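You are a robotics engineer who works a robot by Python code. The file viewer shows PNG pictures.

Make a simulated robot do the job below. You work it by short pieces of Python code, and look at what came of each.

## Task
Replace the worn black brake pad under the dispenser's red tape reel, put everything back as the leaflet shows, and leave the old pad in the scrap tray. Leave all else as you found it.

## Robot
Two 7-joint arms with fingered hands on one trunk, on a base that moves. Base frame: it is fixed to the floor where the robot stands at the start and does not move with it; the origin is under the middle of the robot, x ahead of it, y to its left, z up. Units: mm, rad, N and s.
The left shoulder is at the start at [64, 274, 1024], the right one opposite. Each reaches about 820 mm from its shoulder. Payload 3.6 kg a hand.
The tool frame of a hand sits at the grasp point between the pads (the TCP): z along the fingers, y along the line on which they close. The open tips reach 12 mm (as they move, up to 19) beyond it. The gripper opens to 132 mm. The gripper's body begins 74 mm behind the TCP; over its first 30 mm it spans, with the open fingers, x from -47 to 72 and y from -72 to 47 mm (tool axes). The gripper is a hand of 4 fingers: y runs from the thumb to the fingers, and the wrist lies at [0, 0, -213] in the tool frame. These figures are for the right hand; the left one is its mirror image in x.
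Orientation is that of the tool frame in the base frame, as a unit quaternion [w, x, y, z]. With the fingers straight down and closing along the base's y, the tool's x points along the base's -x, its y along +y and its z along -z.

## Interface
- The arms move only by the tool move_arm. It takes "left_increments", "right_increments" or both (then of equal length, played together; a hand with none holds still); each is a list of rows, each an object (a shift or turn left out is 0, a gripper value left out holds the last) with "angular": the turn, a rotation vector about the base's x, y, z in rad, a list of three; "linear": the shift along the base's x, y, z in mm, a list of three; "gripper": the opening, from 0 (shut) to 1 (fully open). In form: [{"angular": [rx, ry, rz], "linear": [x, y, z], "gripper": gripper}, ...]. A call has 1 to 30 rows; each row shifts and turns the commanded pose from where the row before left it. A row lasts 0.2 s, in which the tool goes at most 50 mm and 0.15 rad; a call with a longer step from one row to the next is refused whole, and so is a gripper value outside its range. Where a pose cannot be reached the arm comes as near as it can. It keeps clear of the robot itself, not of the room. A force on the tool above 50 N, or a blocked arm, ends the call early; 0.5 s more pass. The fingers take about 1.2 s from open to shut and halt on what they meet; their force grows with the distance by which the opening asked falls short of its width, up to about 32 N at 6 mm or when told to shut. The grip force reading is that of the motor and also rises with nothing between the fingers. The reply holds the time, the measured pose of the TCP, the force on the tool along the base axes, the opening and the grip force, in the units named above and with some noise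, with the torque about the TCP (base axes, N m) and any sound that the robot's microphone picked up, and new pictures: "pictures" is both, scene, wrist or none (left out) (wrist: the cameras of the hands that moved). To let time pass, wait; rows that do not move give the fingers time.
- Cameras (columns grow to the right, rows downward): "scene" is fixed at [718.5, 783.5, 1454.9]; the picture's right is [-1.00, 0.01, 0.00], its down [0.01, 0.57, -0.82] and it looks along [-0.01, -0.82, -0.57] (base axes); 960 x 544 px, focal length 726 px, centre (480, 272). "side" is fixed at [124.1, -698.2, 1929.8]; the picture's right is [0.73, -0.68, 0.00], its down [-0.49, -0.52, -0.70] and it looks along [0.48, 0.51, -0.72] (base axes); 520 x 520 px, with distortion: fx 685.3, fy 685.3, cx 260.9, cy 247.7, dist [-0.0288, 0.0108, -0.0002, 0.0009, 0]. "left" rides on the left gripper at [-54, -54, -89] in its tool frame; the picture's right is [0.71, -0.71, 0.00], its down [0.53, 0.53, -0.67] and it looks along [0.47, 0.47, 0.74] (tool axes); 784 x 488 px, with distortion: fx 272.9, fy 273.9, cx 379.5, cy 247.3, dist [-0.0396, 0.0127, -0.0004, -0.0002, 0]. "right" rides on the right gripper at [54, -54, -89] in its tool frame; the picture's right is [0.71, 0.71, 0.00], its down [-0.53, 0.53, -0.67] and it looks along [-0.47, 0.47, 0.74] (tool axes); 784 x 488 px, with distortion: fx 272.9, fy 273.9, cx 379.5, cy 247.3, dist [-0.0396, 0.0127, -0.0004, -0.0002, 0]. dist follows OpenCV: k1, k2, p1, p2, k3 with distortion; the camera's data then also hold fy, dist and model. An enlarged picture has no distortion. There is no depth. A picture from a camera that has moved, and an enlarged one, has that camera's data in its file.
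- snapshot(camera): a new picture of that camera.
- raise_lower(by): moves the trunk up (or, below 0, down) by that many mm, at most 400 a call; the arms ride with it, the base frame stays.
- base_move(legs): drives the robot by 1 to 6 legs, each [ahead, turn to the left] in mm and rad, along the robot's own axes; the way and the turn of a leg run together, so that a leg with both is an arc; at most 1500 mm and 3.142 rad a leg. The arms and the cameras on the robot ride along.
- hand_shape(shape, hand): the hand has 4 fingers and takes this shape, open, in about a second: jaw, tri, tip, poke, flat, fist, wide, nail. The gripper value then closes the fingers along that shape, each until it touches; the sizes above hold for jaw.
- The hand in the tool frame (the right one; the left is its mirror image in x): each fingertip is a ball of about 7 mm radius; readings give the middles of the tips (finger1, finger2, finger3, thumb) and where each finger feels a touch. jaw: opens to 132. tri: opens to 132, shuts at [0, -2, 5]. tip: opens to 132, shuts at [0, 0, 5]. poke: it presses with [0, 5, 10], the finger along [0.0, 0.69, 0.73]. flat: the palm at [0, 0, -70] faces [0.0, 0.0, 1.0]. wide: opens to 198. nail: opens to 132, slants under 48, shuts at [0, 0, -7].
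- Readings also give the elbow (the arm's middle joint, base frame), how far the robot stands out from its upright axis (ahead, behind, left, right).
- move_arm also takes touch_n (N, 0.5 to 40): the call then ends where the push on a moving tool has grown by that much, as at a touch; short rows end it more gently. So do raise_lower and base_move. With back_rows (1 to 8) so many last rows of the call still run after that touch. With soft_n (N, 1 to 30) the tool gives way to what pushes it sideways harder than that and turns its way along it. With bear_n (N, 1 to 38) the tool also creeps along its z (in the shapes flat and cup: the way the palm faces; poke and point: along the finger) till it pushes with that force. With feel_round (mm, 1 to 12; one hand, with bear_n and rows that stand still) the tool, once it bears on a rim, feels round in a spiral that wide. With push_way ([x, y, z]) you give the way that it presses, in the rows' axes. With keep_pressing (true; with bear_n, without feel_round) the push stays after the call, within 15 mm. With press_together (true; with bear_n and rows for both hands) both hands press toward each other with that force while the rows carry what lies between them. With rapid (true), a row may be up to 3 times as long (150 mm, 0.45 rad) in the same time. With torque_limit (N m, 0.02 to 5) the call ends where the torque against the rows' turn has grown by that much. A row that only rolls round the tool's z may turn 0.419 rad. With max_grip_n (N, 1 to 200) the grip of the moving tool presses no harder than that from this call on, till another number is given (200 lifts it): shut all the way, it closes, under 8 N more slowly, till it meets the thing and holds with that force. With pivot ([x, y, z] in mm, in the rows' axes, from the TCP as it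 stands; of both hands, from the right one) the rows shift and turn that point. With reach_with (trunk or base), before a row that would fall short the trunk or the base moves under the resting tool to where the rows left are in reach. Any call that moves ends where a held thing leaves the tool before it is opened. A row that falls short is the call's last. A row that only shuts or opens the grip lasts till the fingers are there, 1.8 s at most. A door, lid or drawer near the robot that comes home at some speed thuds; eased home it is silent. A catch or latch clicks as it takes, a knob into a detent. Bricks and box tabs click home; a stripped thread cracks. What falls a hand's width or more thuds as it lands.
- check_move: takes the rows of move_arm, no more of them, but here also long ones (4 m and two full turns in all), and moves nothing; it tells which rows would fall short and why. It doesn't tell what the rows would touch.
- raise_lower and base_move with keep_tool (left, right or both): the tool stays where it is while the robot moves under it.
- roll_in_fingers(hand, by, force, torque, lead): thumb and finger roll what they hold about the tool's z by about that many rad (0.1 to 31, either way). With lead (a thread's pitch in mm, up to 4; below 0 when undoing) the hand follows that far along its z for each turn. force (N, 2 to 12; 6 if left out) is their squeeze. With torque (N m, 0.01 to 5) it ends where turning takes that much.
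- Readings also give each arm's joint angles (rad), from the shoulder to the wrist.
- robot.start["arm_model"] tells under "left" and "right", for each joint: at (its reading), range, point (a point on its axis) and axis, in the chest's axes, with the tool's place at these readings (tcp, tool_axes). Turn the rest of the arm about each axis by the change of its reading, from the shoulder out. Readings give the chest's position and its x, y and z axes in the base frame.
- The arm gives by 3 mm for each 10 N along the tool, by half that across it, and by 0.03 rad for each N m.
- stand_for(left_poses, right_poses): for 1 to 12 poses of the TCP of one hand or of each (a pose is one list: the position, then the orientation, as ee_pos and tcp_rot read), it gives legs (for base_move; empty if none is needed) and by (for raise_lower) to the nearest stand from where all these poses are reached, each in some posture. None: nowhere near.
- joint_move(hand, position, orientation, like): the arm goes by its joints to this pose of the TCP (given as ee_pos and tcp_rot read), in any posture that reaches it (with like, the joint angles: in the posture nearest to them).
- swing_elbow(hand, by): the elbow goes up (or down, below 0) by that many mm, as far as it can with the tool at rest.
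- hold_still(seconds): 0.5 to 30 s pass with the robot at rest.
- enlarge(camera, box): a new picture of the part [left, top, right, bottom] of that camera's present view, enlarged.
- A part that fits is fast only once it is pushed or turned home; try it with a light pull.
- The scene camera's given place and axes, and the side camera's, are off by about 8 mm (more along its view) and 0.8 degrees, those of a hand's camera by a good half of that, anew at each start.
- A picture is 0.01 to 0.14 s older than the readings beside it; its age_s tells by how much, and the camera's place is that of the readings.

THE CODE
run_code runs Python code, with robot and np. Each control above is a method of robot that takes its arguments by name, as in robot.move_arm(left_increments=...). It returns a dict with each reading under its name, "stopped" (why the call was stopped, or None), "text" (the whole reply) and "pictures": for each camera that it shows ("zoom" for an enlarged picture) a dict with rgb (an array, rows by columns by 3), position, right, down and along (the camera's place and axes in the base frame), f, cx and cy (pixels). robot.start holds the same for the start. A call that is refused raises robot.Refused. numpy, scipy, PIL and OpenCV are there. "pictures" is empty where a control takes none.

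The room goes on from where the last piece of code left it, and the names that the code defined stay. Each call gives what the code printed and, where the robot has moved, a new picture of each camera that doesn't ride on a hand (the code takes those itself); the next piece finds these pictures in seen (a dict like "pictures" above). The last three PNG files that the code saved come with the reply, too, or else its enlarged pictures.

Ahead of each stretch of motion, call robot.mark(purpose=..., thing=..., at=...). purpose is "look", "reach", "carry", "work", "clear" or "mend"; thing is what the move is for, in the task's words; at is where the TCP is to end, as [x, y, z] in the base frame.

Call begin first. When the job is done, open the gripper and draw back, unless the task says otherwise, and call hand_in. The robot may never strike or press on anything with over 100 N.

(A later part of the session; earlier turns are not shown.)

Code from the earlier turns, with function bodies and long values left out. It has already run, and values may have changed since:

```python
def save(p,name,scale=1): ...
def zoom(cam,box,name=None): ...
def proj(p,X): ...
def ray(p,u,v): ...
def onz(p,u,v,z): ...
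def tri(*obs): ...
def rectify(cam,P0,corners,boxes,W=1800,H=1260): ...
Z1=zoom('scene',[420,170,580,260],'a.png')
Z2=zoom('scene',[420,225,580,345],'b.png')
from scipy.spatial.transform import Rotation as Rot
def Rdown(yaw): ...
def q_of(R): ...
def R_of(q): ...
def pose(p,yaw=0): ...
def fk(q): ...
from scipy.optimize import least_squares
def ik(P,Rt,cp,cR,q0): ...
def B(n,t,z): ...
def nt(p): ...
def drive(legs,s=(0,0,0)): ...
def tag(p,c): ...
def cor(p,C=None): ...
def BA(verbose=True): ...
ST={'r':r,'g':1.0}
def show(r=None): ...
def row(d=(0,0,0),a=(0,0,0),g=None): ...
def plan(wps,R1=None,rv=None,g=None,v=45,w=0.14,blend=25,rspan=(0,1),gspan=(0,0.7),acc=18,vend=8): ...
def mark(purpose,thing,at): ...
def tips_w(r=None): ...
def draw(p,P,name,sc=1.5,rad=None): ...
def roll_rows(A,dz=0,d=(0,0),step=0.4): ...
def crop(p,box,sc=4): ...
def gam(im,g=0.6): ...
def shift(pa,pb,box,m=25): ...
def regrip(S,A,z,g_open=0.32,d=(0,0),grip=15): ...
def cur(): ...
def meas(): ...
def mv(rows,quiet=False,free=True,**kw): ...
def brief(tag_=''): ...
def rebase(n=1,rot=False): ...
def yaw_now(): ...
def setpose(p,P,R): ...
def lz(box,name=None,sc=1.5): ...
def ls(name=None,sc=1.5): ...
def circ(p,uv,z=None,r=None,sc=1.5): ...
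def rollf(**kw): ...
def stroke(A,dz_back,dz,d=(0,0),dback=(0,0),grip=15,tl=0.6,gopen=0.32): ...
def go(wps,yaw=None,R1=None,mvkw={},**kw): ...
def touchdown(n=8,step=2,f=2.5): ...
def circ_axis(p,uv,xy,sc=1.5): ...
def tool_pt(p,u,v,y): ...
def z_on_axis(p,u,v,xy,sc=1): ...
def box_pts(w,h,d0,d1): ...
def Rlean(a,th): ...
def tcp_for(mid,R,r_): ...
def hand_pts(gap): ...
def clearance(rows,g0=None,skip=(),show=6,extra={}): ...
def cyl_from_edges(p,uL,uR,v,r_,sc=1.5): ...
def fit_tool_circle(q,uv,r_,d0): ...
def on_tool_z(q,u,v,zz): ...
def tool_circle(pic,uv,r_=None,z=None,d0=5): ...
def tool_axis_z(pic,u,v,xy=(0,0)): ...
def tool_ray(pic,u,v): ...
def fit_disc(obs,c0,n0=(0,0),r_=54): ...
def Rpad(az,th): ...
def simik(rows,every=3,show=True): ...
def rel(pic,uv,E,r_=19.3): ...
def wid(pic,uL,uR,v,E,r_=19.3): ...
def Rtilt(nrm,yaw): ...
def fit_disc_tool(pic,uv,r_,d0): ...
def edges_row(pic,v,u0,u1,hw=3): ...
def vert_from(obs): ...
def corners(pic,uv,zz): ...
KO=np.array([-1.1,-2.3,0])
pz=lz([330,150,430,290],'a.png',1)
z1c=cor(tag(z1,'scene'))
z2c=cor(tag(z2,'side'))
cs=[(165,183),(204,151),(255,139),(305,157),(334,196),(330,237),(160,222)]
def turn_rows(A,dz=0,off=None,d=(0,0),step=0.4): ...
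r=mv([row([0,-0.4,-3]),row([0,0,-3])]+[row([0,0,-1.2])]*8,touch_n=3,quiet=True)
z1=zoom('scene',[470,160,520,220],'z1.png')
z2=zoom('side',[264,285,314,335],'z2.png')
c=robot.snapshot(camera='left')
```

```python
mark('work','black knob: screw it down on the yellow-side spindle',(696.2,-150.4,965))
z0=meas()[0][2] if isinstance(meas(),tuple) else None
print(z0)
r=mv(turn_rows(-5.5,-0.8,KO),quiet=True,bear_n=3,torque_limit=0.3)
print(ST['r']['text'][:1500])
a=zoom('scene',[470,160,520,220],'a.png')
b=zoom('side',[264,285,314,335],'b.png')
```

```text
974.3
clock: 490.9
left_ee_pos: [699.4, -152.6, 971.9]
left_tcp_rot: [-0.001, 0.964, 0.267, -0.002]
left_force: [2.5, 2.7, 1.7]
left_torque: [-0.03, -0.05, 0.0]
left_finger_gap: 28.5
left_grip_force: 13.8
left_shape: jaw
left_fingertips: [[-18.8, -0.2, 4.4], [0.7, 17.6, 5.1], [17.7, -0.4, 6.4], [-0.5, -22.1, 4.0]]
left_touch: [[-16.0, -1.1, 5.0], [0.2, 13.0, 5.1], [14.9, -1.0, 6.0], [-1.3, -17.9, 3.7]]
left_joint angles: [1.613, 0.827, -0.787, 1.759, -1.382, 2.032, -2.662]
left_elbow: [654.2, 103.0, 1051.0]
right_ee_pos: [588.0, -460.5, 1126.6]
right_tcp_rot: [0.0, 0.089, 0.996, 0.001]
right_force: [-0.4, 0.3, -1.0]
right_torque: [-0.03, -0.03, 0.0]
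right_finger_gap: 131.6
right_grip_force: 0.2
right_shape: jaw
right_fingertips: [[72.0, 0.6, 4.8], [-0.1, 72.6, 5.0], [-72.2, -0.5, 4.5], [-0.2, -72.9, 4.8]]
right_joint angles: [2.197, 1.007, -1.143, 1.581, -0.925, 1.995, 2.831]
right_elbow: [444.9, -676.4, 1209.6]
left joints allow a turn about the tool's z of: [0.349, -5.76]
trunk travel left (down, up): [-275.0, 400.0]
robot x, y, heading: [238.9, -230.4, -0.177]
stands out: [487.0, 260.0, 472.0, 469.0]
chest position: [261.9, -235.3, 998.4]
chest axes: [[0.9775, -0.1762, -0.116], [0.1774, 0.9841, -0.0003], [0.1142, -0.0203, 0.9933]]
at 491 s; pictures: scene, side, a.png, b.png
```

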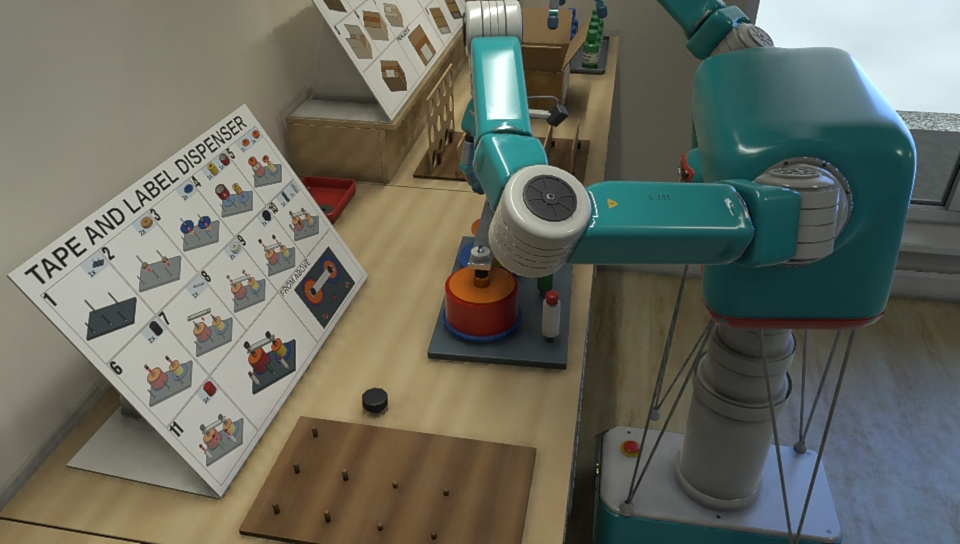

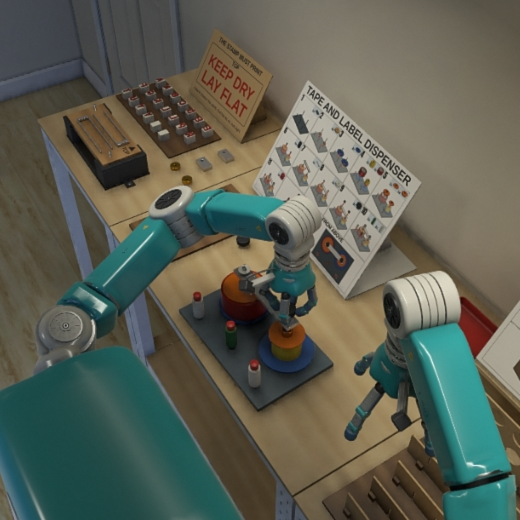

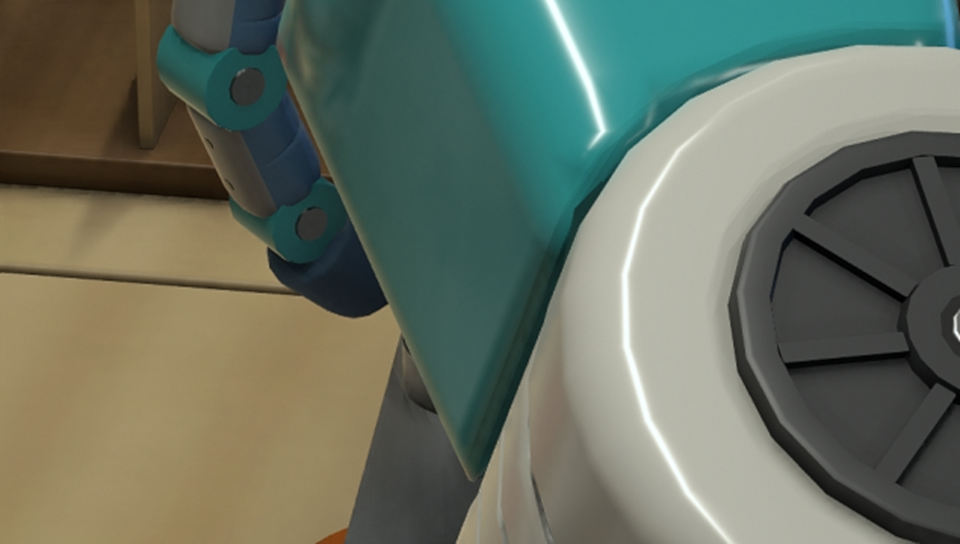

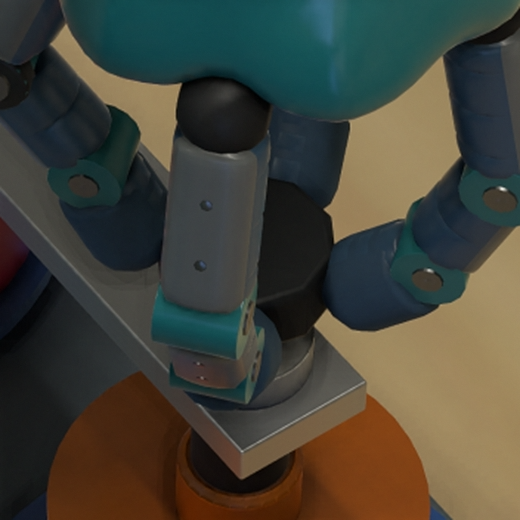

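```python
ST['yaw']=2.9-5.5
brief('before')
r=mv([row((0,0,1.0)),row((0,0,1.0)),row((0,0,1.0)),row((0,0,0)),row((0,0,0))],quiet=True)
brief('pull')
```

```text
before t=490.9 cmd=[ 698.3 -152.   975. ] err=[ 1.1 -0.6 -3.1] rerr=[ 0.001  0.004 -0.001] yaw=-2.60 F=[2.5, 2.7, 1.7] mF=None Tz=0.0 gap=28.5 grip=13.8 q7=-2.662 off=(-0.6,-2.2)
pull t=492.4 cmd=[ 698.3 -152.   978. ] err=[ 0.4 -1.1 -7. ] rerr=[ 0.     0.006 -0.003] yaw=-2.60 F=[0.8, -0.2, -2.7] mF=[1.05, 0.55, -1.83] Tz=0.04 gap=28.0 grip=14.4 q7=-2.679 off=(-1.3,-2.2)
at 492 s; pictures: scene, side
```

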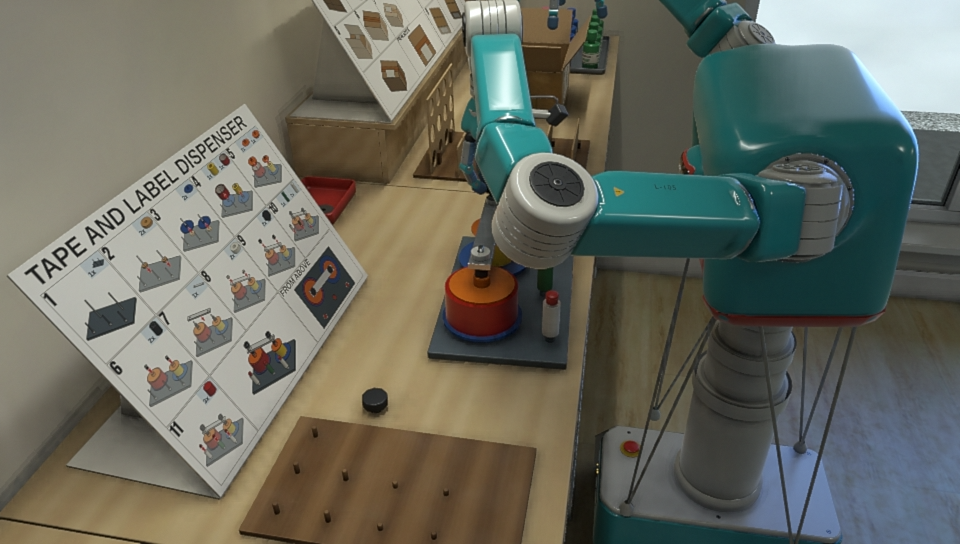

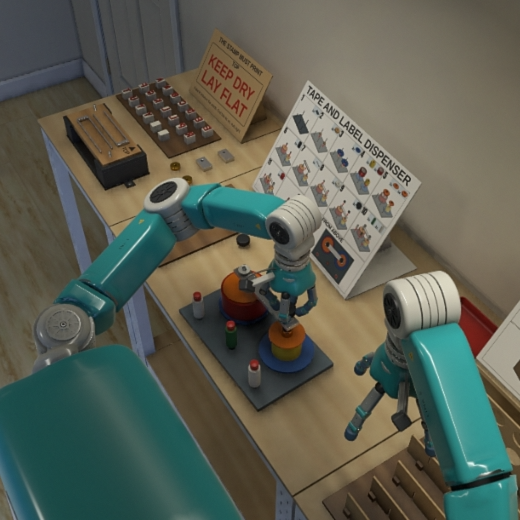

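```python
print(ST['r']['text'][:700])
b=zoom('side',[264,285,314,335],'b.png')
a=zoom('scene',[470,160,520,220],'a.png')
c=lz([320,150,440,290],'c.png',1)
```

```text
clock: 492.4
left_ee_pos: [698.7, -153.1, 971.0]
left_tcp_rot: [-0.001, 0.964, 0.266, -0.003]
left_force: [0.8, -0.2, -2.7]
left_mean force: [1.05, 0.55, -1.83]
left_torque: [-0.02, -0.06, 0.04]
left_finger_gap: 28.0
left_grip_force: 14.4
left_shape: jaw
left_fingertips: [[-20.3, -0.6, 5.5], [0.7, 17.6, 5.1], [17.7, -0.4, 6.4], [-0.5, -22.1, 4.0]]
left_touch: [[-16.1, -0.9, 6.0], [-1.8, 12.9, 5.3], [14.6, -0.9, 5.8], [-1.6, -17.6, 5.3]]
left_joint angles: [1.646, 0.866, -0.866, 1.765, -1.351, 1.965, -2.679]
left_elbow: [650.7, 108.5, 1072.1]
right_ee_pos: [588.0, -460.7, 1126.6]
right_tcp_rot: [0.0, 0.089, 0.996, 0.001]
right_force: [0.1, 1.3, -0.3]
right_mean force: [-0.07, -0.09, -0.2]
rig
at 492 s; pictures: b.png, a.png, c.png
```

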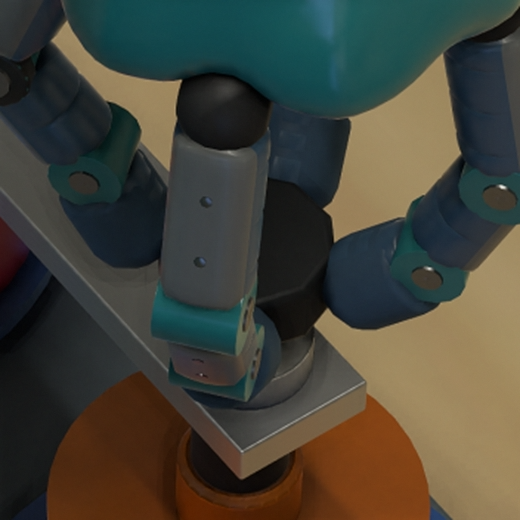

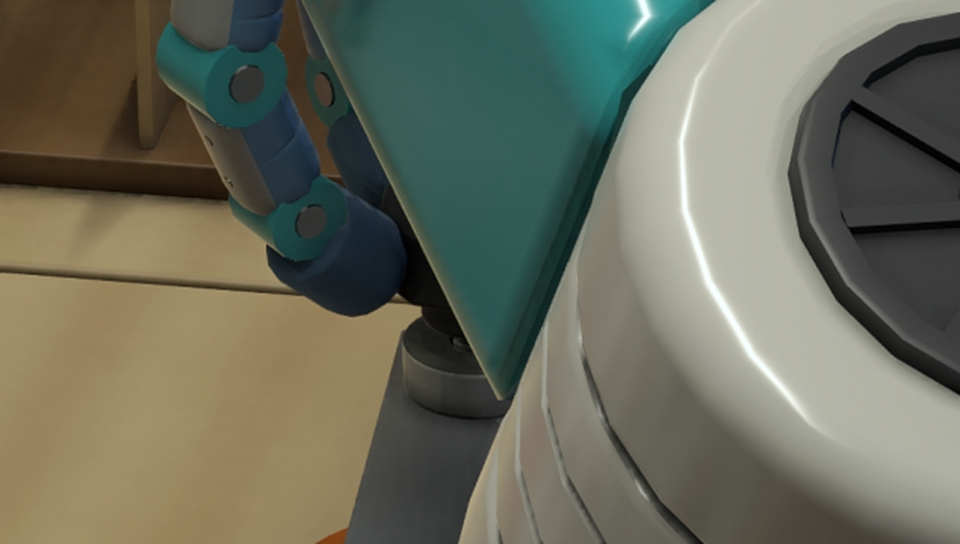

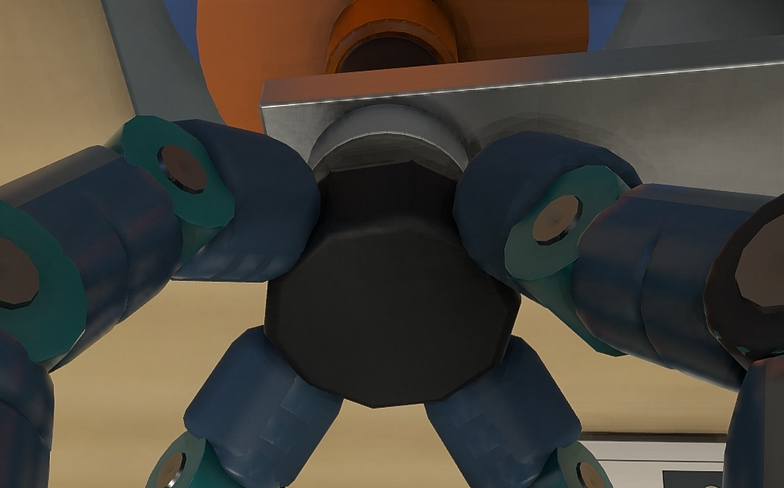

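```python
ST['cmd'][2]=973.5
db=(696.2-ST['cmd'][0], -150.4-ST['cmd'][1])
stroke(-5.4,0,-1.07,(0,0),db,15,0.3,0.33)
print(ST['r']['stopped'], ST['r']['left_fingertips'] if 'left_fingertips' in ST['r'] else '')
b=zoom('side',[264,285,314,335],'b.png')
c=lz([320,150,440,290],'c.png',1)
```

```text
back t=497.0 cmd=[ 696.2 -150.4  973.5] err=[ 3.1 -1.7 -2. ] rerr=[0.002 0.002 0.   ] yaw=2.80 F=[0.8, -0.5, -0.7] mF=None Tz=0.0 gap=44.7 grip=0.0 q7=2.449 off=(0.2,0.0)
shut t=498.3 cmd=[ 696.2 -150.4  973.5] err=[ 1.5 -1.3 -0.6] rerr=[-0.002  0.002 -0.002] yaw=2.80 F=[0.9, 0.1, -0.1] mF=[0.25, 0.01, 0.23] Tz=0.05 gap=27.3 grip=10.4 q7=2.445 off=(-0.5,-1.1)
turned t=502.0 cmd=[ 696.2 -150.4  972.4] err=[ 2.3 -1.2 -1.2] rerr=[ 0.004 -0.001 -0.005] yaw=-2.60 F=[2.0, 2.3, -0.1] mF=[1.97, 1.99, -0.27] Tz=0.07 gap=26.9 grip=14.7 q7=-2.728 off=(-1.6,-1.1)
None [[-21.0, -0.8, 3.6], [0.2, 18.5, 5.5], [17.8, 0.1, 4.7], [-0.1, -20.6, 4.6]]
at 502 s; pictures: scene, side, b.png, c.png
```

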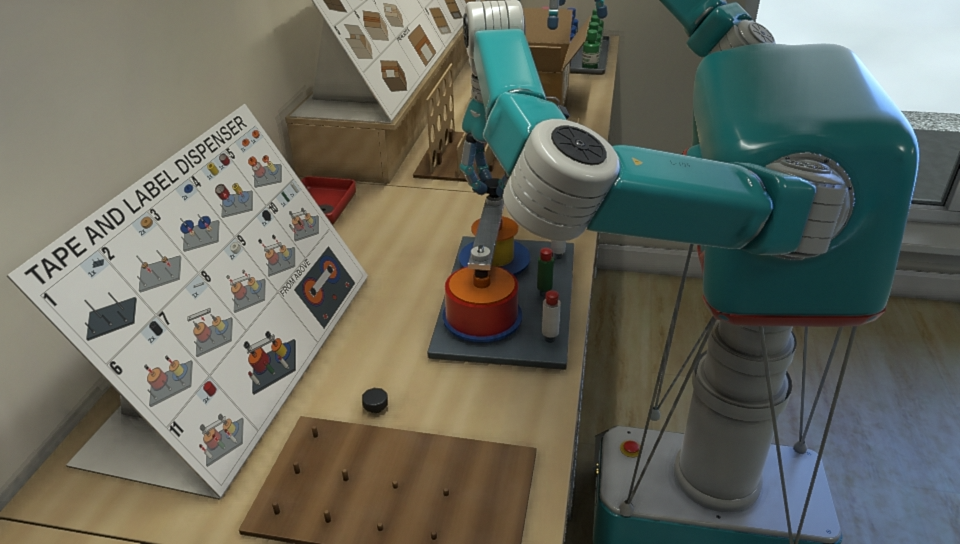

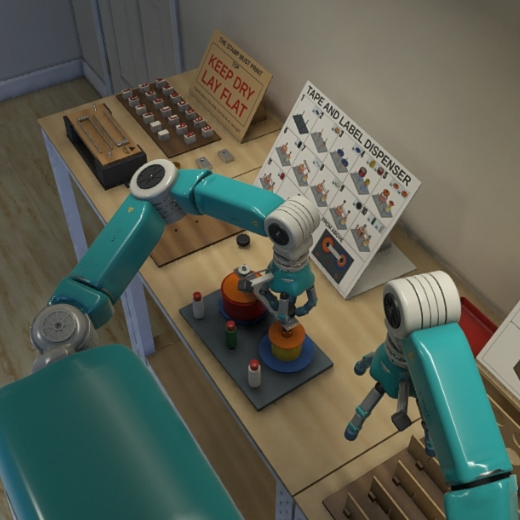

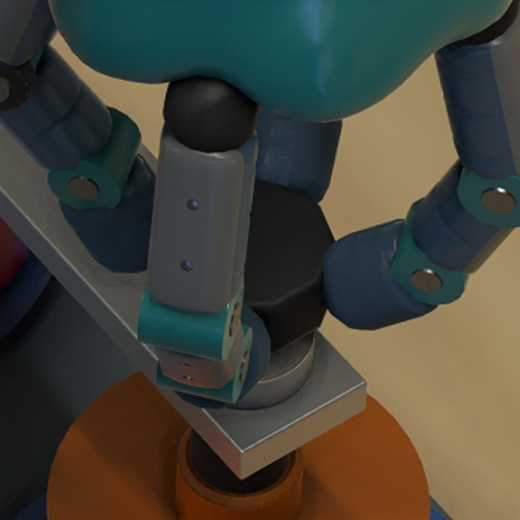

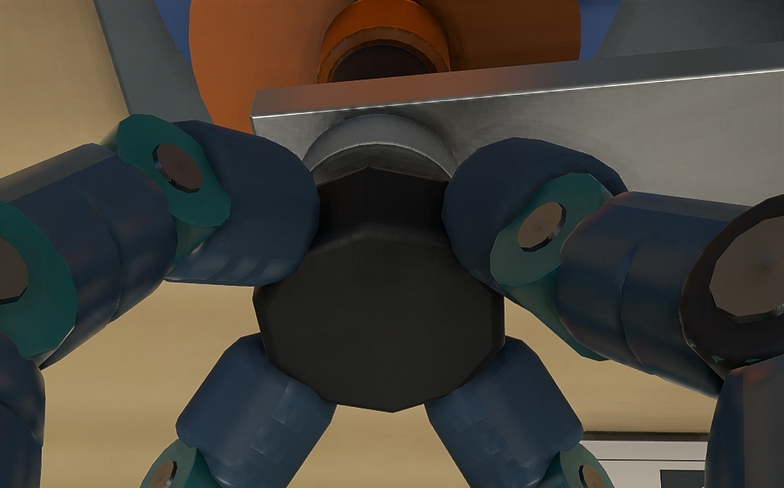

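```python
for i in range(3):
    stroke(-5.4,-0.2 if i==0 else 0,-1.07,(0,0),(0.4,0.4) if i==0 else (0,0),15,0.3,0.33)
    if ST['r']['stopped']:
        print(ST['r']['stopped']); break
a=zoom('scene',[470,160,520,220],'a.png')
b=zoom('side',[264,285,314,335],'b.png')
c=lz([320,150,440,290],'c.png',1)
```

```text
back t=506.7 cmd=[ 696.6 -150.   972.2] err=[-0.2 -2.7 -0.6] rerr=[-0.002  0.    -0.   ] yaw=2.80 F=[0.1, -0.3, 0.7] mF=None Tz=-0.03 gap=43.3 grip=0.0 q7=2.452 off=(0.6,0.0)
shut t=508.2 cmd=[ 696.6 -150.   972.2] err=[ 1.1 -0.2 -1.2] rerr=[-0.002  0.002 -0.004] yaw=2.80 F=[-0.2, 0.5, 0.1] mF=[-0.02, 0.25, 0.47] Tz=0.05 gap=27.4 grip=10.7 q7=2.449 off=(-0.4,-1.0)
turned t=512.1 cmd=[ 696.6 -150.   971.2] err=[ 0.5 -1.  -1.6] rerr=[ 0.001 -0.002 -0.001] yaw=-2.60 F=[0.7, 0.9, 0.4] mF=[0.61, 1.56, -0.27] Tz=0.04 gap=26.7 grip=10.6 q7=-2.723 off=(-0.4,-0.7)
back t=516.9 cmd=[ 696.6 -150.   971.2] err=[ 0.1 -1.4 -1.6] rerr=[ 0.004 -0.001 -0.002] yaw=2.80 F=[-0.7, 0.6, 0.2] mF=None Tz=0.02 gap=43.5 grip=0.1 q7=2.456 off=(0.3,0.8)
shut t=518.4 cmd=[ 696.6 -150.   971.2] err=[ 0.  -1.2 -2. ] rerr=[ 0.004 -0.001 -0.004] yaw=2.80 F=[0.5, 0.2, -0.1] mF=[-0.12, 0.2, 0.22] Tz=-0.02 gap=26.6 grip=11.1 q7=2.452 off=(-0.1,-0.2)
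turned t=522.3 cmd=[ 696.6 -150.   970.1] err=[ 0.6 -0.2 -1.2] rerr=[ 0.002 -0.001  0.001] yaw=-2.60 F=[0.7, 0.7, -0.2] mF=[-0.1, 0.76, -0.23] Tz=0.02 gap=26.2 grip=15.1 q7=-2.717 off=(-0.1,-0.7)
back t=527.0 cmd=[ 696.6 -150.   970.1] err=[-0.5 -2.3 -0.5] rerr=[-0.002  0.     0.   ] yaw=2.80 F=[0.5, 0.5, 0.5] mF=None Tz=0.02 gap=43.2 grip=0.1 q7=2.457 off=(0.3,-0.6)
shut t=528.1 cmd=[ 696.6 -150.   970.1] err=[-0.3 -2.2 -0.5] rerr=[-0.002  0.    -0.004] yaw=2.80 F=[-0.2, 1.3, 0.0] mF=[0.08, 0.71, 0.36] Tz=-0.01 gap=25.7 grip=14.9 q7=2.452 off=(0.4,-0.8)
STOPPED: stopped in row 12 (left hand): the torque grew by the amount asked; the commanded pose is now the measured one | off [ 1.8  0.3 -0.7] [-1.000e-03 -5.000e-03  1.729e+00]
turned t=530.9 cmd=[ 696.6 -150.   969. ] err=[ 1.8  0.3 -0.7] rerr=[-1.000e-03 -5.000e-03  1.729e+00] yaw=-2.60 F=[-1.1, 0.7, 3.5] mF=None Tz=-0.29 gap=24.7 grip=14.6 q7=-1.035 off=(0.2,0.1)
stopped in row 12 (left hand): the torque grew by the amount asked; the commanded pose is now the measured one
at 531 s; pictures: scene, side, a.png, b.png, c.png
```

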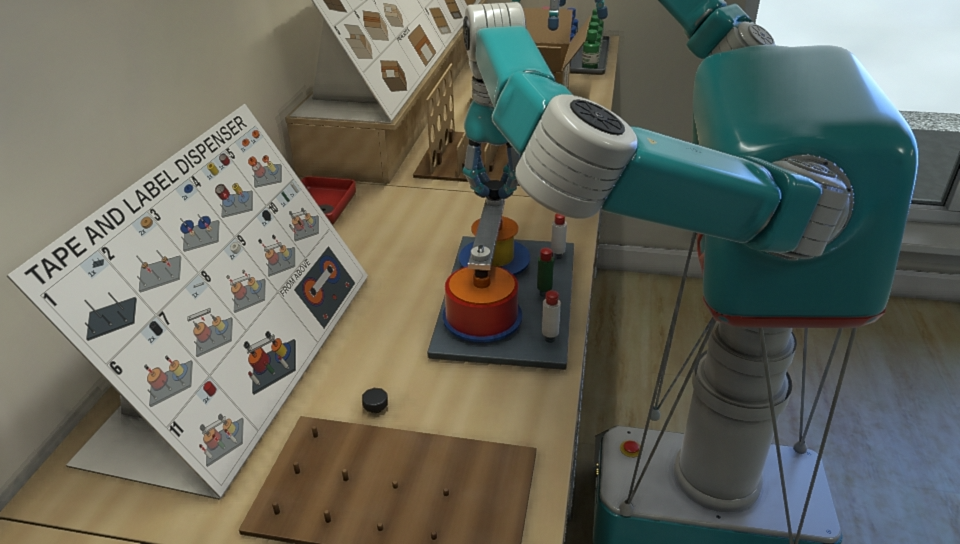

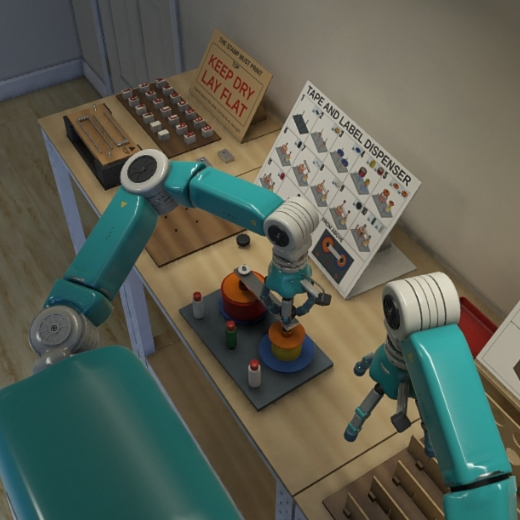

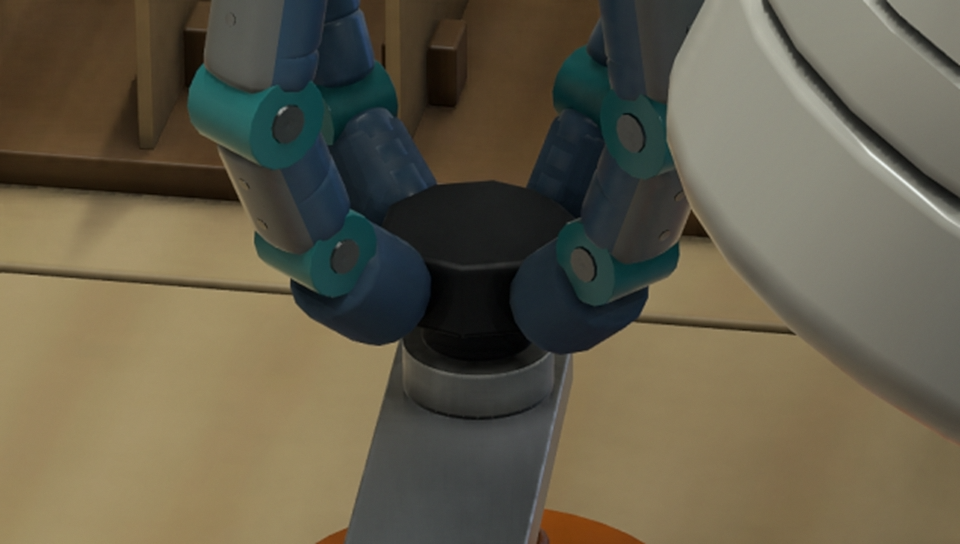

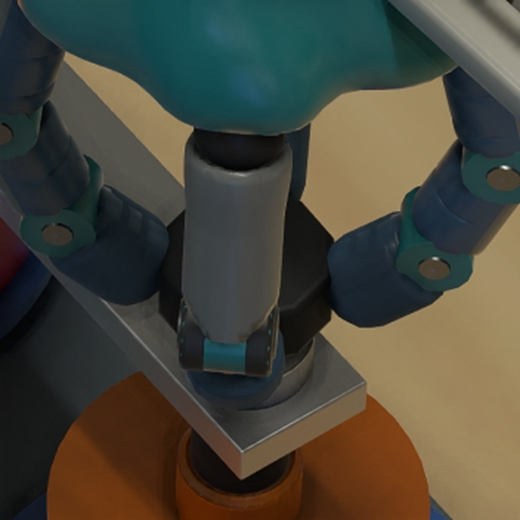

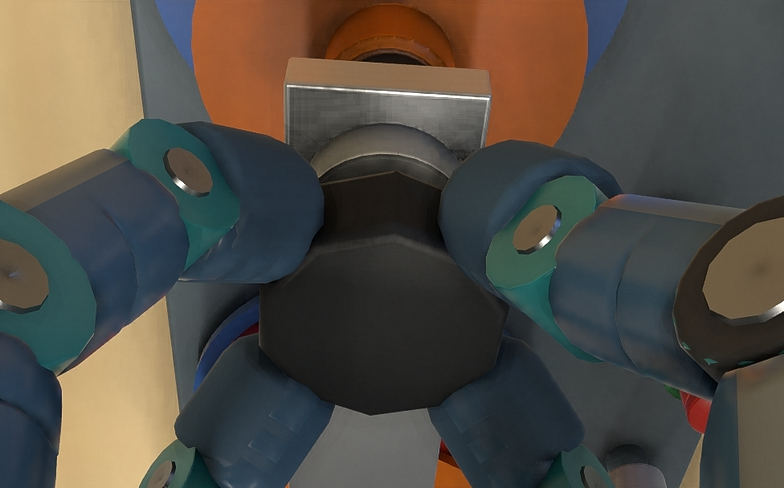

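```python
from PIL import Image
print(type(Z1), Z1.keys() if hasattr(Z1,'keys') else '')
n1=zoom('scene',[420,170,580,260])
def crop(p,b,s=4):
    im=Image.fromarray(p['rgb']).crop(b); return im.resize((im.width*s,im.height*s),Image.LANCZOS)
bx=(380,20,520,170)
A_=crop(Z1,bx);B_=crop(n1,bx)
W=Image.new('RGB',(A_.width*2,A_.height)); W.paste(A_,(0,0)); W.paste(B_,(A_.width,0))
W=Image.fromarray((255*(np.array(W)/255.)**0.65).astype(np.uint8)); W.save('cmp.png')
print(ST['r']['text'][:600])
```

```text
<class 'dict'> dict_keys(['position', 'right', 'down', 'along', 'f', 'cx', 'cy', 'age_s', 'rgb', 'cam'])
clock: 530.9
left_ee_pos: [698.4, -149.7, 968.3]
left_tcp_rot: [0.001, 0.422, 0.907, 0.002]
left_force: [-1.1, 0.7, 3.5]
left_torque: [-0.03, 0.0, -0.29]
left_finger_gap: 24.7
left_grip_force: 14.6
left_shape: jaw
left_fingertips: [[-18.6, 0.5, 5.6], [-0.3, 19.4, 5.3], [19.0, 0.0, 5.2], [-0.2, -19.2, 5.2]]
left_touch: [[-14.8, 0.1, 6.3], [-0.4, 14.9, 5.1], [15.0, 0.0, 5.9], [-0.5, -16.3, 4.5]]
left_joint angles: [1.925, 1.009, -1.285, 1.789, -1.168, 1.679, -1.035]
left_elbow: [619.9, 127.4, 1141.1]
right_ee_pos: [588.5, -460.5, 1125.8]
right_tcp_rot: [0.0, 0.089, 0.996, 0.001]
right_force: [0.
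at 531 s; pictures: cmp.png
```

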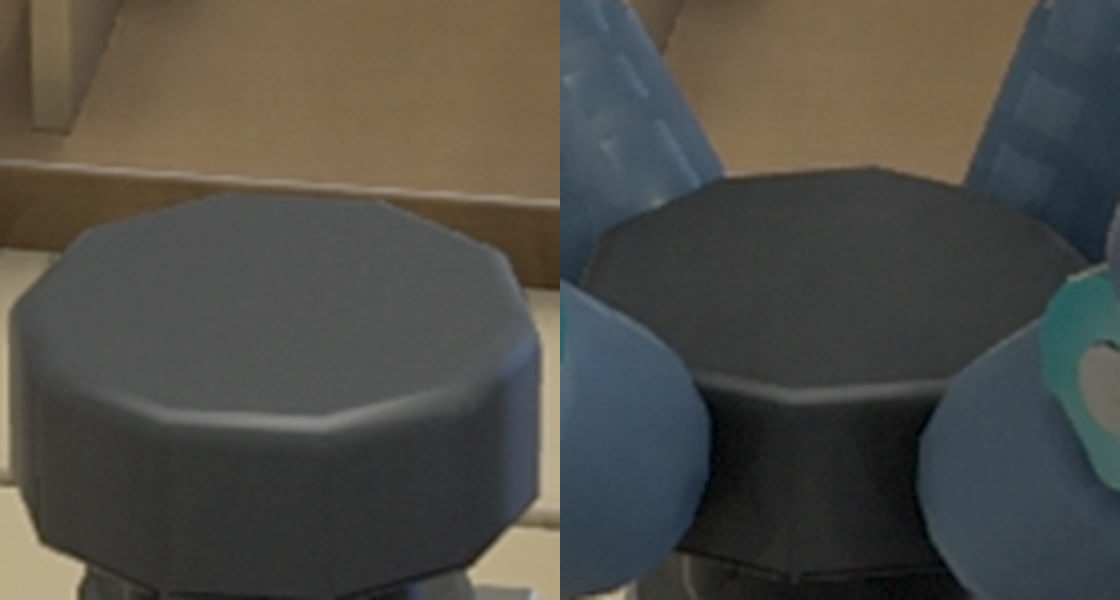

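```python
bx=(370,50,530,250)
A_=crop(Z1,bx);B_=crop(n1,bx)
W=Image.new('RGB',(A_.width*2,A_.height)); W.paste(A_,(0,0)); W.paste(B_,(A_.width,0))
W=Image.fromarray((255*(np.array(W)/255.)**0.55).astype(np.uint8)); W.save('cmp.png')
a=zoom('scene',[480,180,510,200])
im=Image.fromarray((255*(a['rgb']/255.)**0.5).astype(np.uint8)); im.save('a.png')
```

```text
at 531 s; pictures: cmp.png, a.png
```

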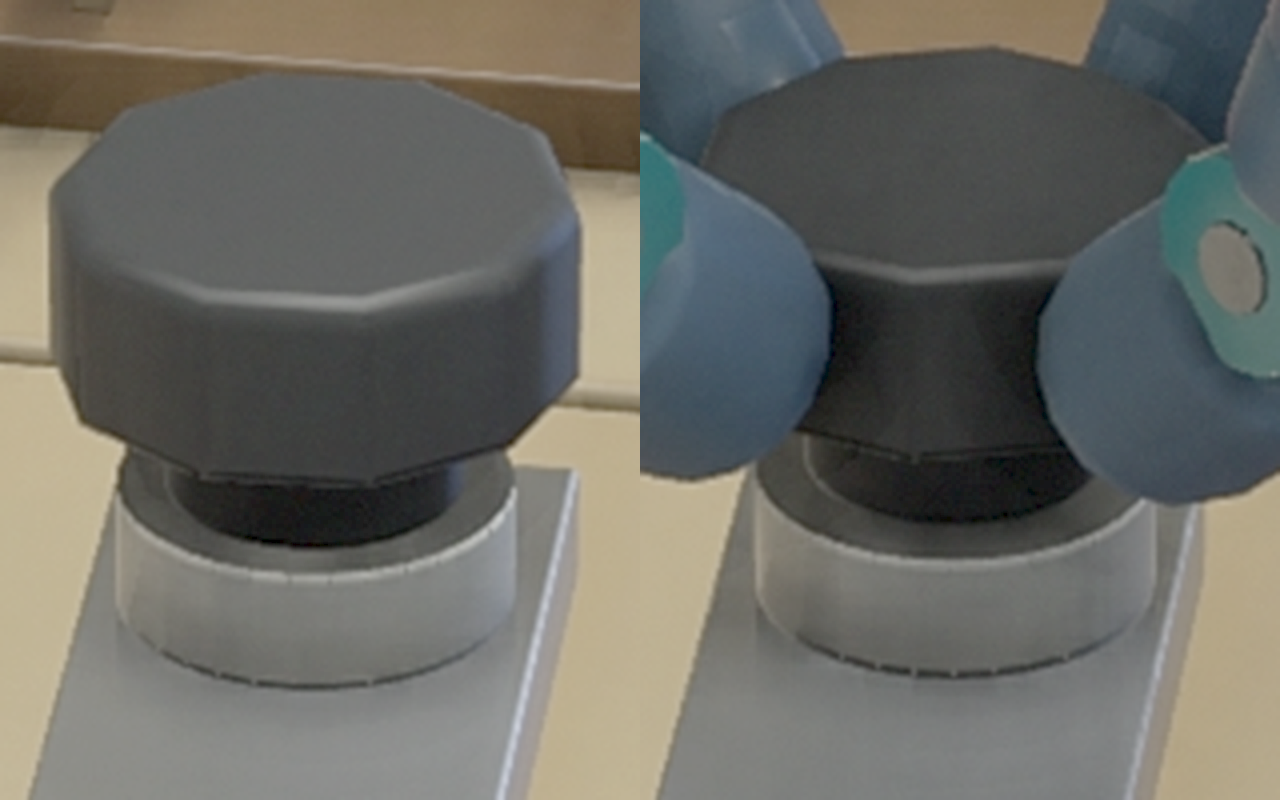

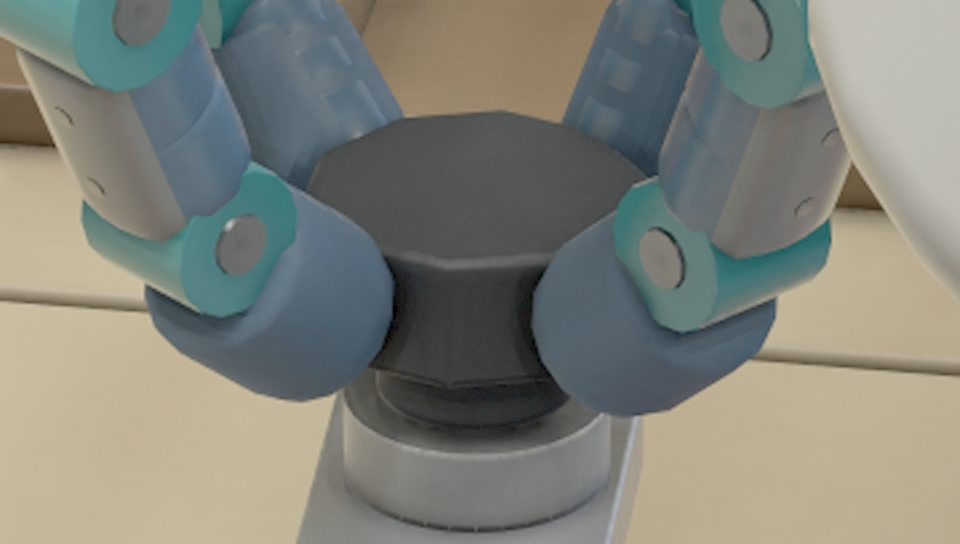

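```python
p=robot.snapshot(camera='right')['pictures']['right']
save(p,'r.png',1.3)
print(p['position'], p['along'])
d=np.array([697,-150,950.])-np.array(p['position'])
print(np.dot(d,p['right'])/np.dot(d,p['along'])*p['f']+p['cx'], np.dot(d,p['down'])/np.dot(d,p['along'])*p['f']+p['cy'], np.dot(d,p['along']))
n2=zoom('scene',[420,225,580,345])
bx=(250,40,430,300)
print(Z2['rgb'].shape)
A_=crop(Z2,(180,40,380,300),3);B_=crop(n2,(180,40,380,300),3)
W=Image.new('RGB',(A_.width*2,A_.height)); W.paste(A_,(0,0)); W.paste(B_,(A_.width,0))
W=Image.fromarray((255*(np.array(W)/255.)**0.6).astype(np.uint8)); W.save('cmp.png')
```

```text
[ 525.6 -504.1 1214.5] [ 0.5464  0.3818 -0.7455]
502.6741931712394 297.96547797261474 426.03309
(544, 960, 3)
at 531 s; pictures: r.png, cmp.png
```

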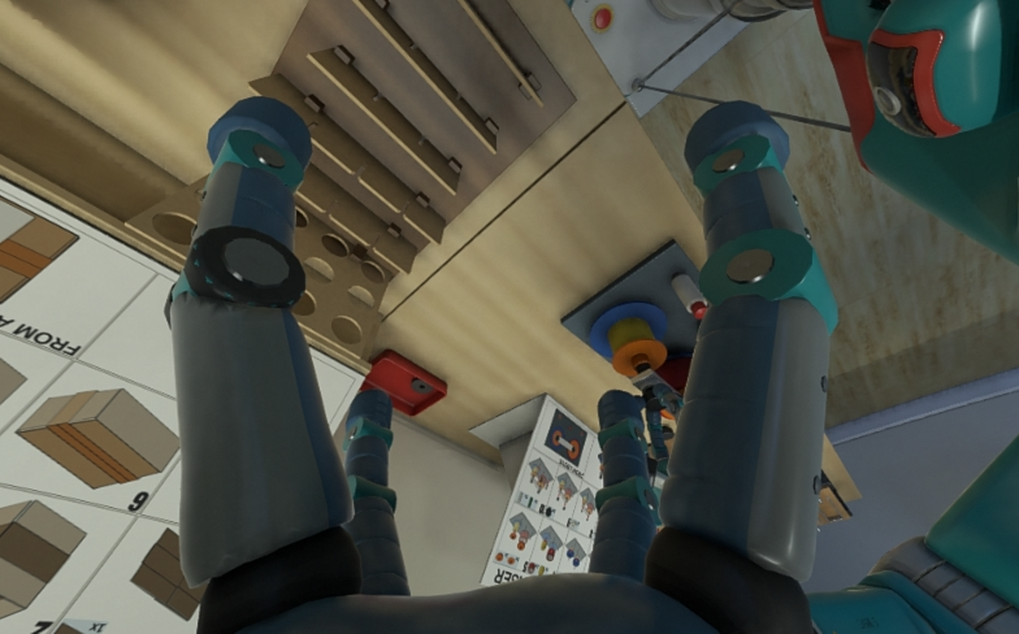

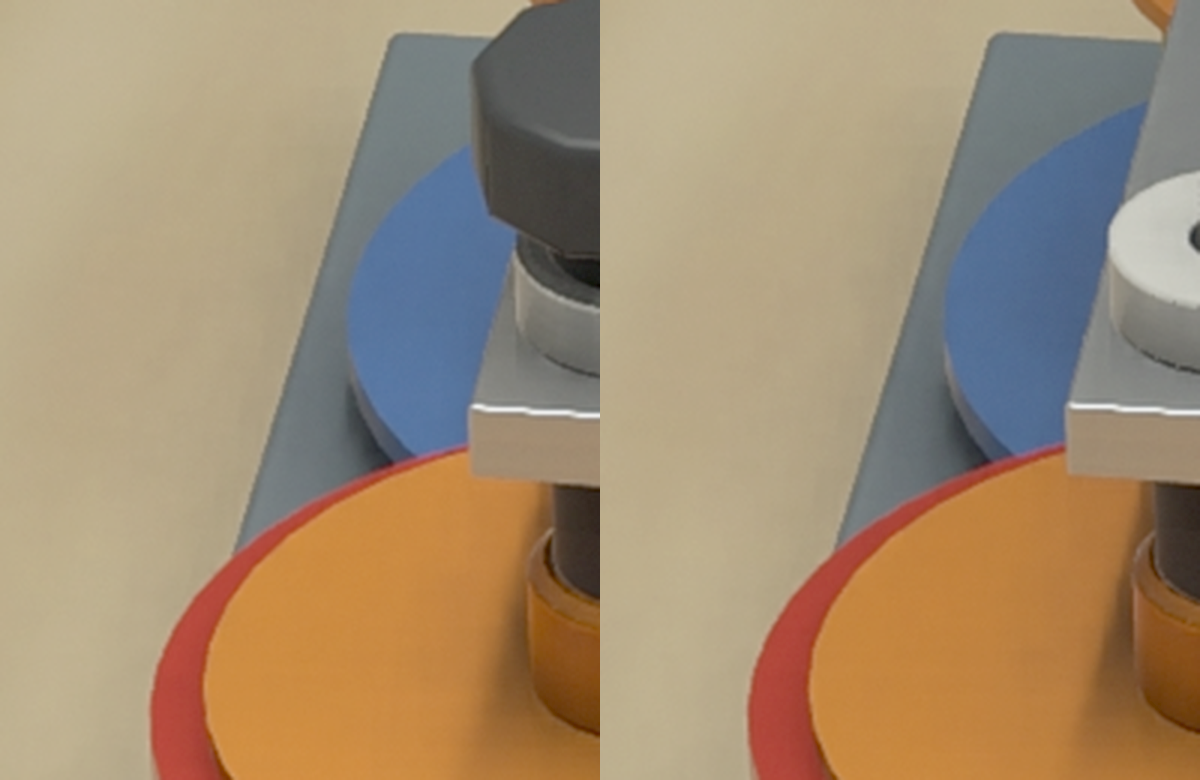

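```python
a=zoom('right',[478,275,526,323])
im=Image.fromarray((255*(a['rgb']/255.)**0.5).astype(np.uint8)).rotate(140,Image.BICUBIC); im=im.resize((im.width*3//2,im.height*3//2),Image.LANCZOS); im.save('a.png')
a=zoom('scene',[486,188,502,198])
im=Image.fromarray((255*(a['rgb']/255.)**0.4).astype(np.uint8)); im.save('b.png')
```

```text
at 531 s; pictures: a.png, b.png
```

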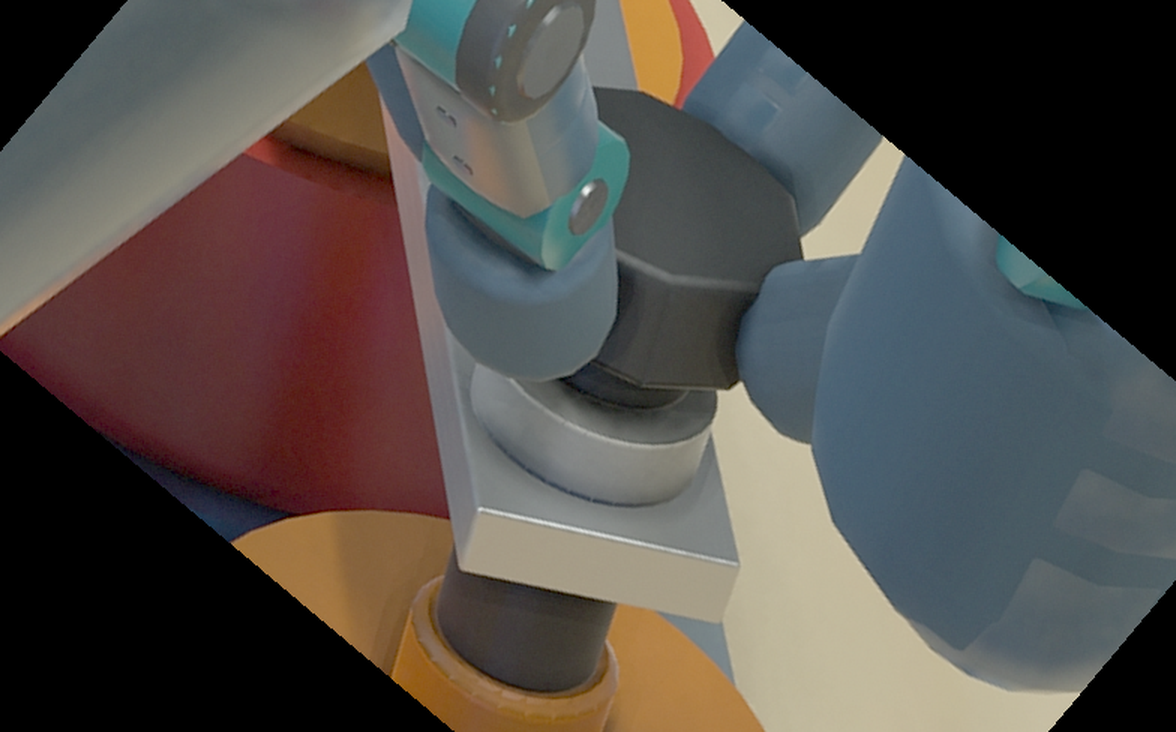

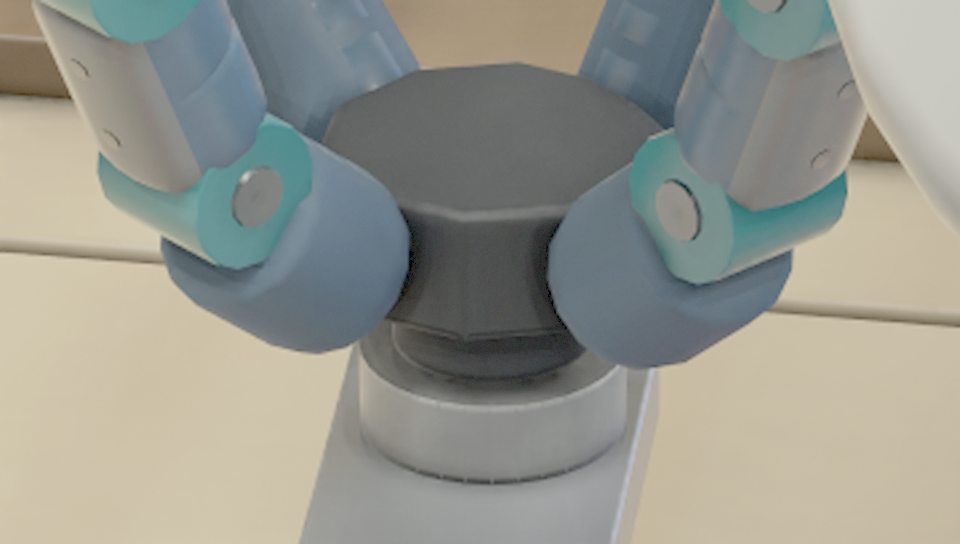

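```python
ST['yaw']=-2.6+1.729
ST['R']=Rdown(ST['yaw']); ST['cmd']=np.array([696.6,-150.0,969.3])
brief('now')
r=mv([row((0,0,-0.01),(0,0,-0.05)) for _ in range(10)]+[row(),row()],quiet=True,torque_limit=0.58)
brief('slow'); print(ST['r']['stopped']); print([l for l in ST['r']['text'].split('\n') if 'sound' in l or 'torque' in l or 'heard' in l])
c=lz([320,150,440,290],'c.png',1)
a=zoom('scene',[486,188,502,198])
im=Image.fromarray((255*(a['rgb']/255.)**0.4).astype(np.uint8)); im.save('b.png')
```

```text
now t=530.9 cmd=[ 696.6 -150.   969.3] err=[ 1.8  0.3 -1. ] rerr=[ 0.003 -0.003  0.   ] yaw=-0.87 F=[-1.1, 0.7, 3.5] mF=None Tz=-0.29 gap=24.7 grip=14.6 q7=-1.035 off=(0.2,0.1)
STOPPED: stopped in row 7 (left hand): the torque grew by the amount asked; the commanded pose is now the measured one | off [ 1.8  0.1 -1. ] [ 0.    -0.003  0.257]
slow t=533.5 cmd=[ 696.6 -150.   969.2] err=[ 1.8  0.1 -1. ] rerr=[ 0.    -0.003  0.257] yaw=-1.37 F=[0.0, 0.9, 3.4] mF=None Tz=0.51 gap=24.8 grip=15.2 q7=-1.276 off=(0.2,0.1)
stopped in row 7 (left hand): the torque grew by the amount asked; the commanded pose is now the measured one
['left_torque: [0.01, 0.0, 0.51]', 'right_torque: [-0.01, -0.04, -0.01]', 'stopped in row 7 (left hand): the torque grew by the amount asked; the commanded pose is now the measured one']
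at 534 s; pictures: scene, side, c.png, b.png
```

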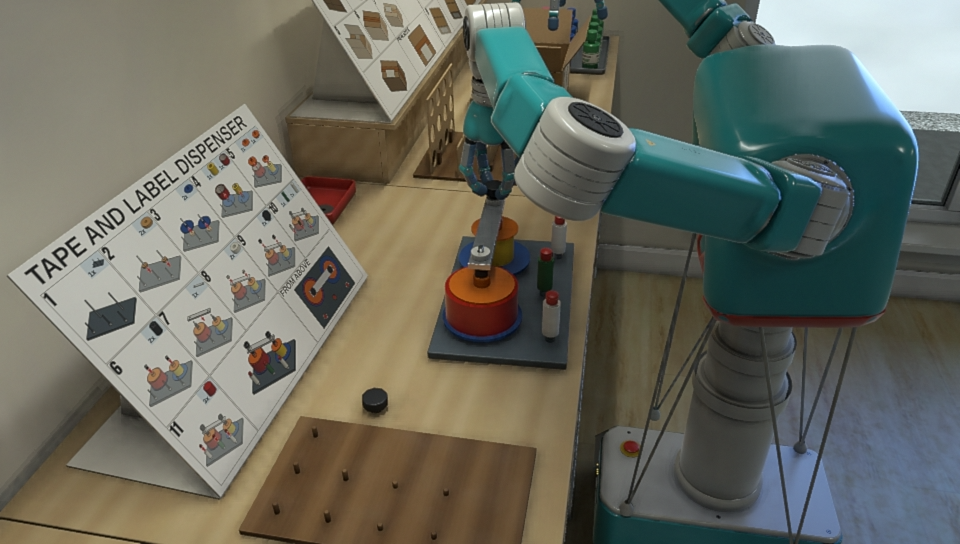

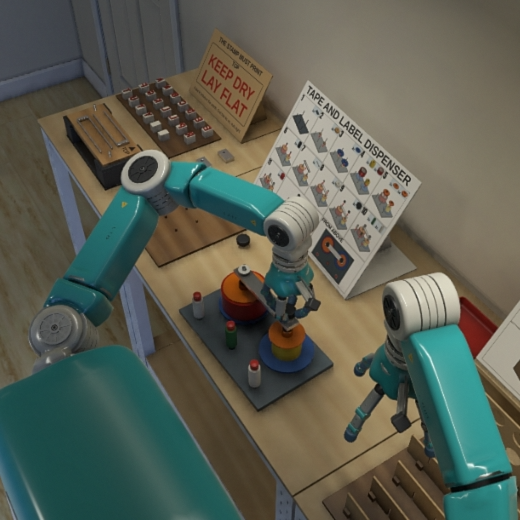

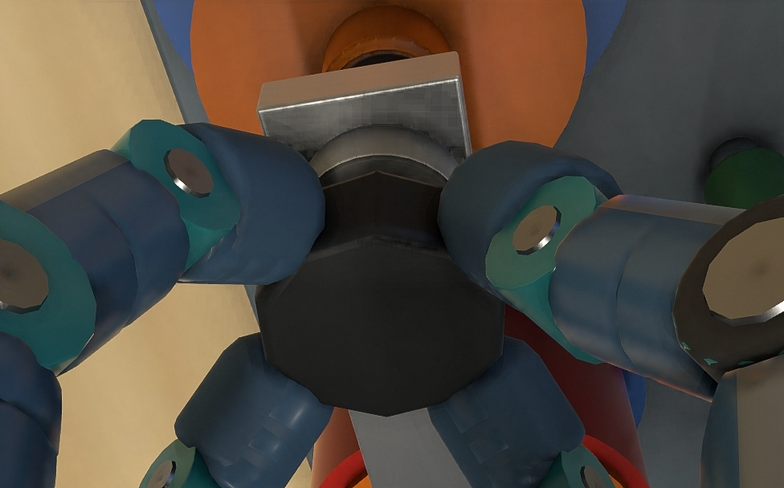

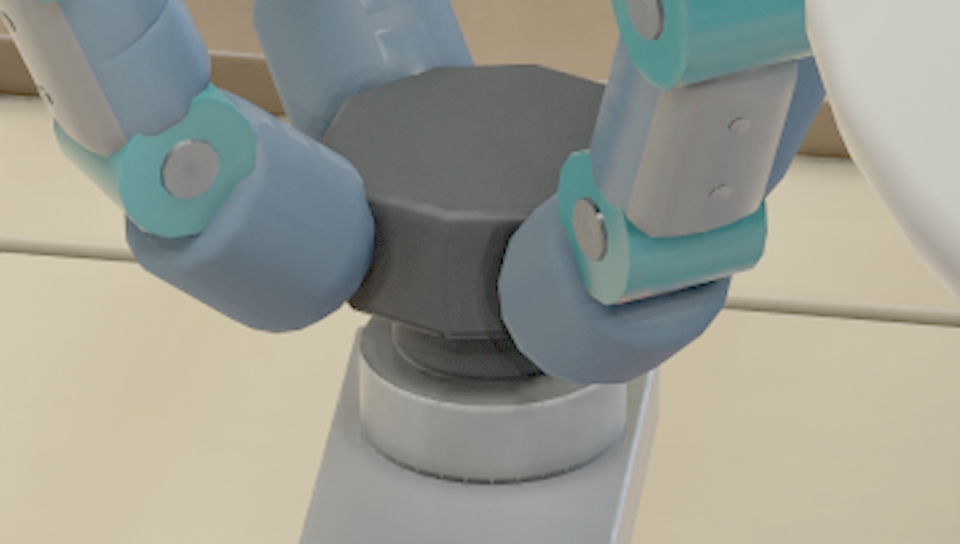

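```python
ST['yaw']=-1.371+0.257; ST['R']=Rdown(ST['yaw'])
n1=zoom('scene',[420,170,580,260])
bx=(290,100,600,544)
A_=crop(Z1,bx,2);B_=crop(n1,bx,2)
W=Image.new('RGB',(A_.width*2,A_.height)); W.paste(A_,(0,0)); W.paste(B_,(A_.width,0))
W=Image.fromarray((255*(np.array(W)/255.)**0.6).astype(np.uint8)); W.save('cmp.png')
import cv2
g1=cv2.GaussianBlur(Z1['rgb'].astype(np.float32).mean(2),(0,0),1);g2=cv2.GaussianBlur(n1['rgb'].astype(np.float32).mean(2),(0,0),1)
def edge(g):
    l=np.log(g+8); e=np.hypot(cv2.Sobel(l,cv2.CV_32F,1,0),cv2.Sobel(l,cv2.CV_32F,0,1)); return np.clip(e*500,0,255)
E=np.dstack([edge(g1),edge(g2),edge(g2)]).astype(np.uint8)
Image.fromarray(E).crop((340,40,580,400)).resize((720,1080),Image.LANCZOS).save('e.png')
```

```text
at 534 s; pictures: cmp.png, e.png
```

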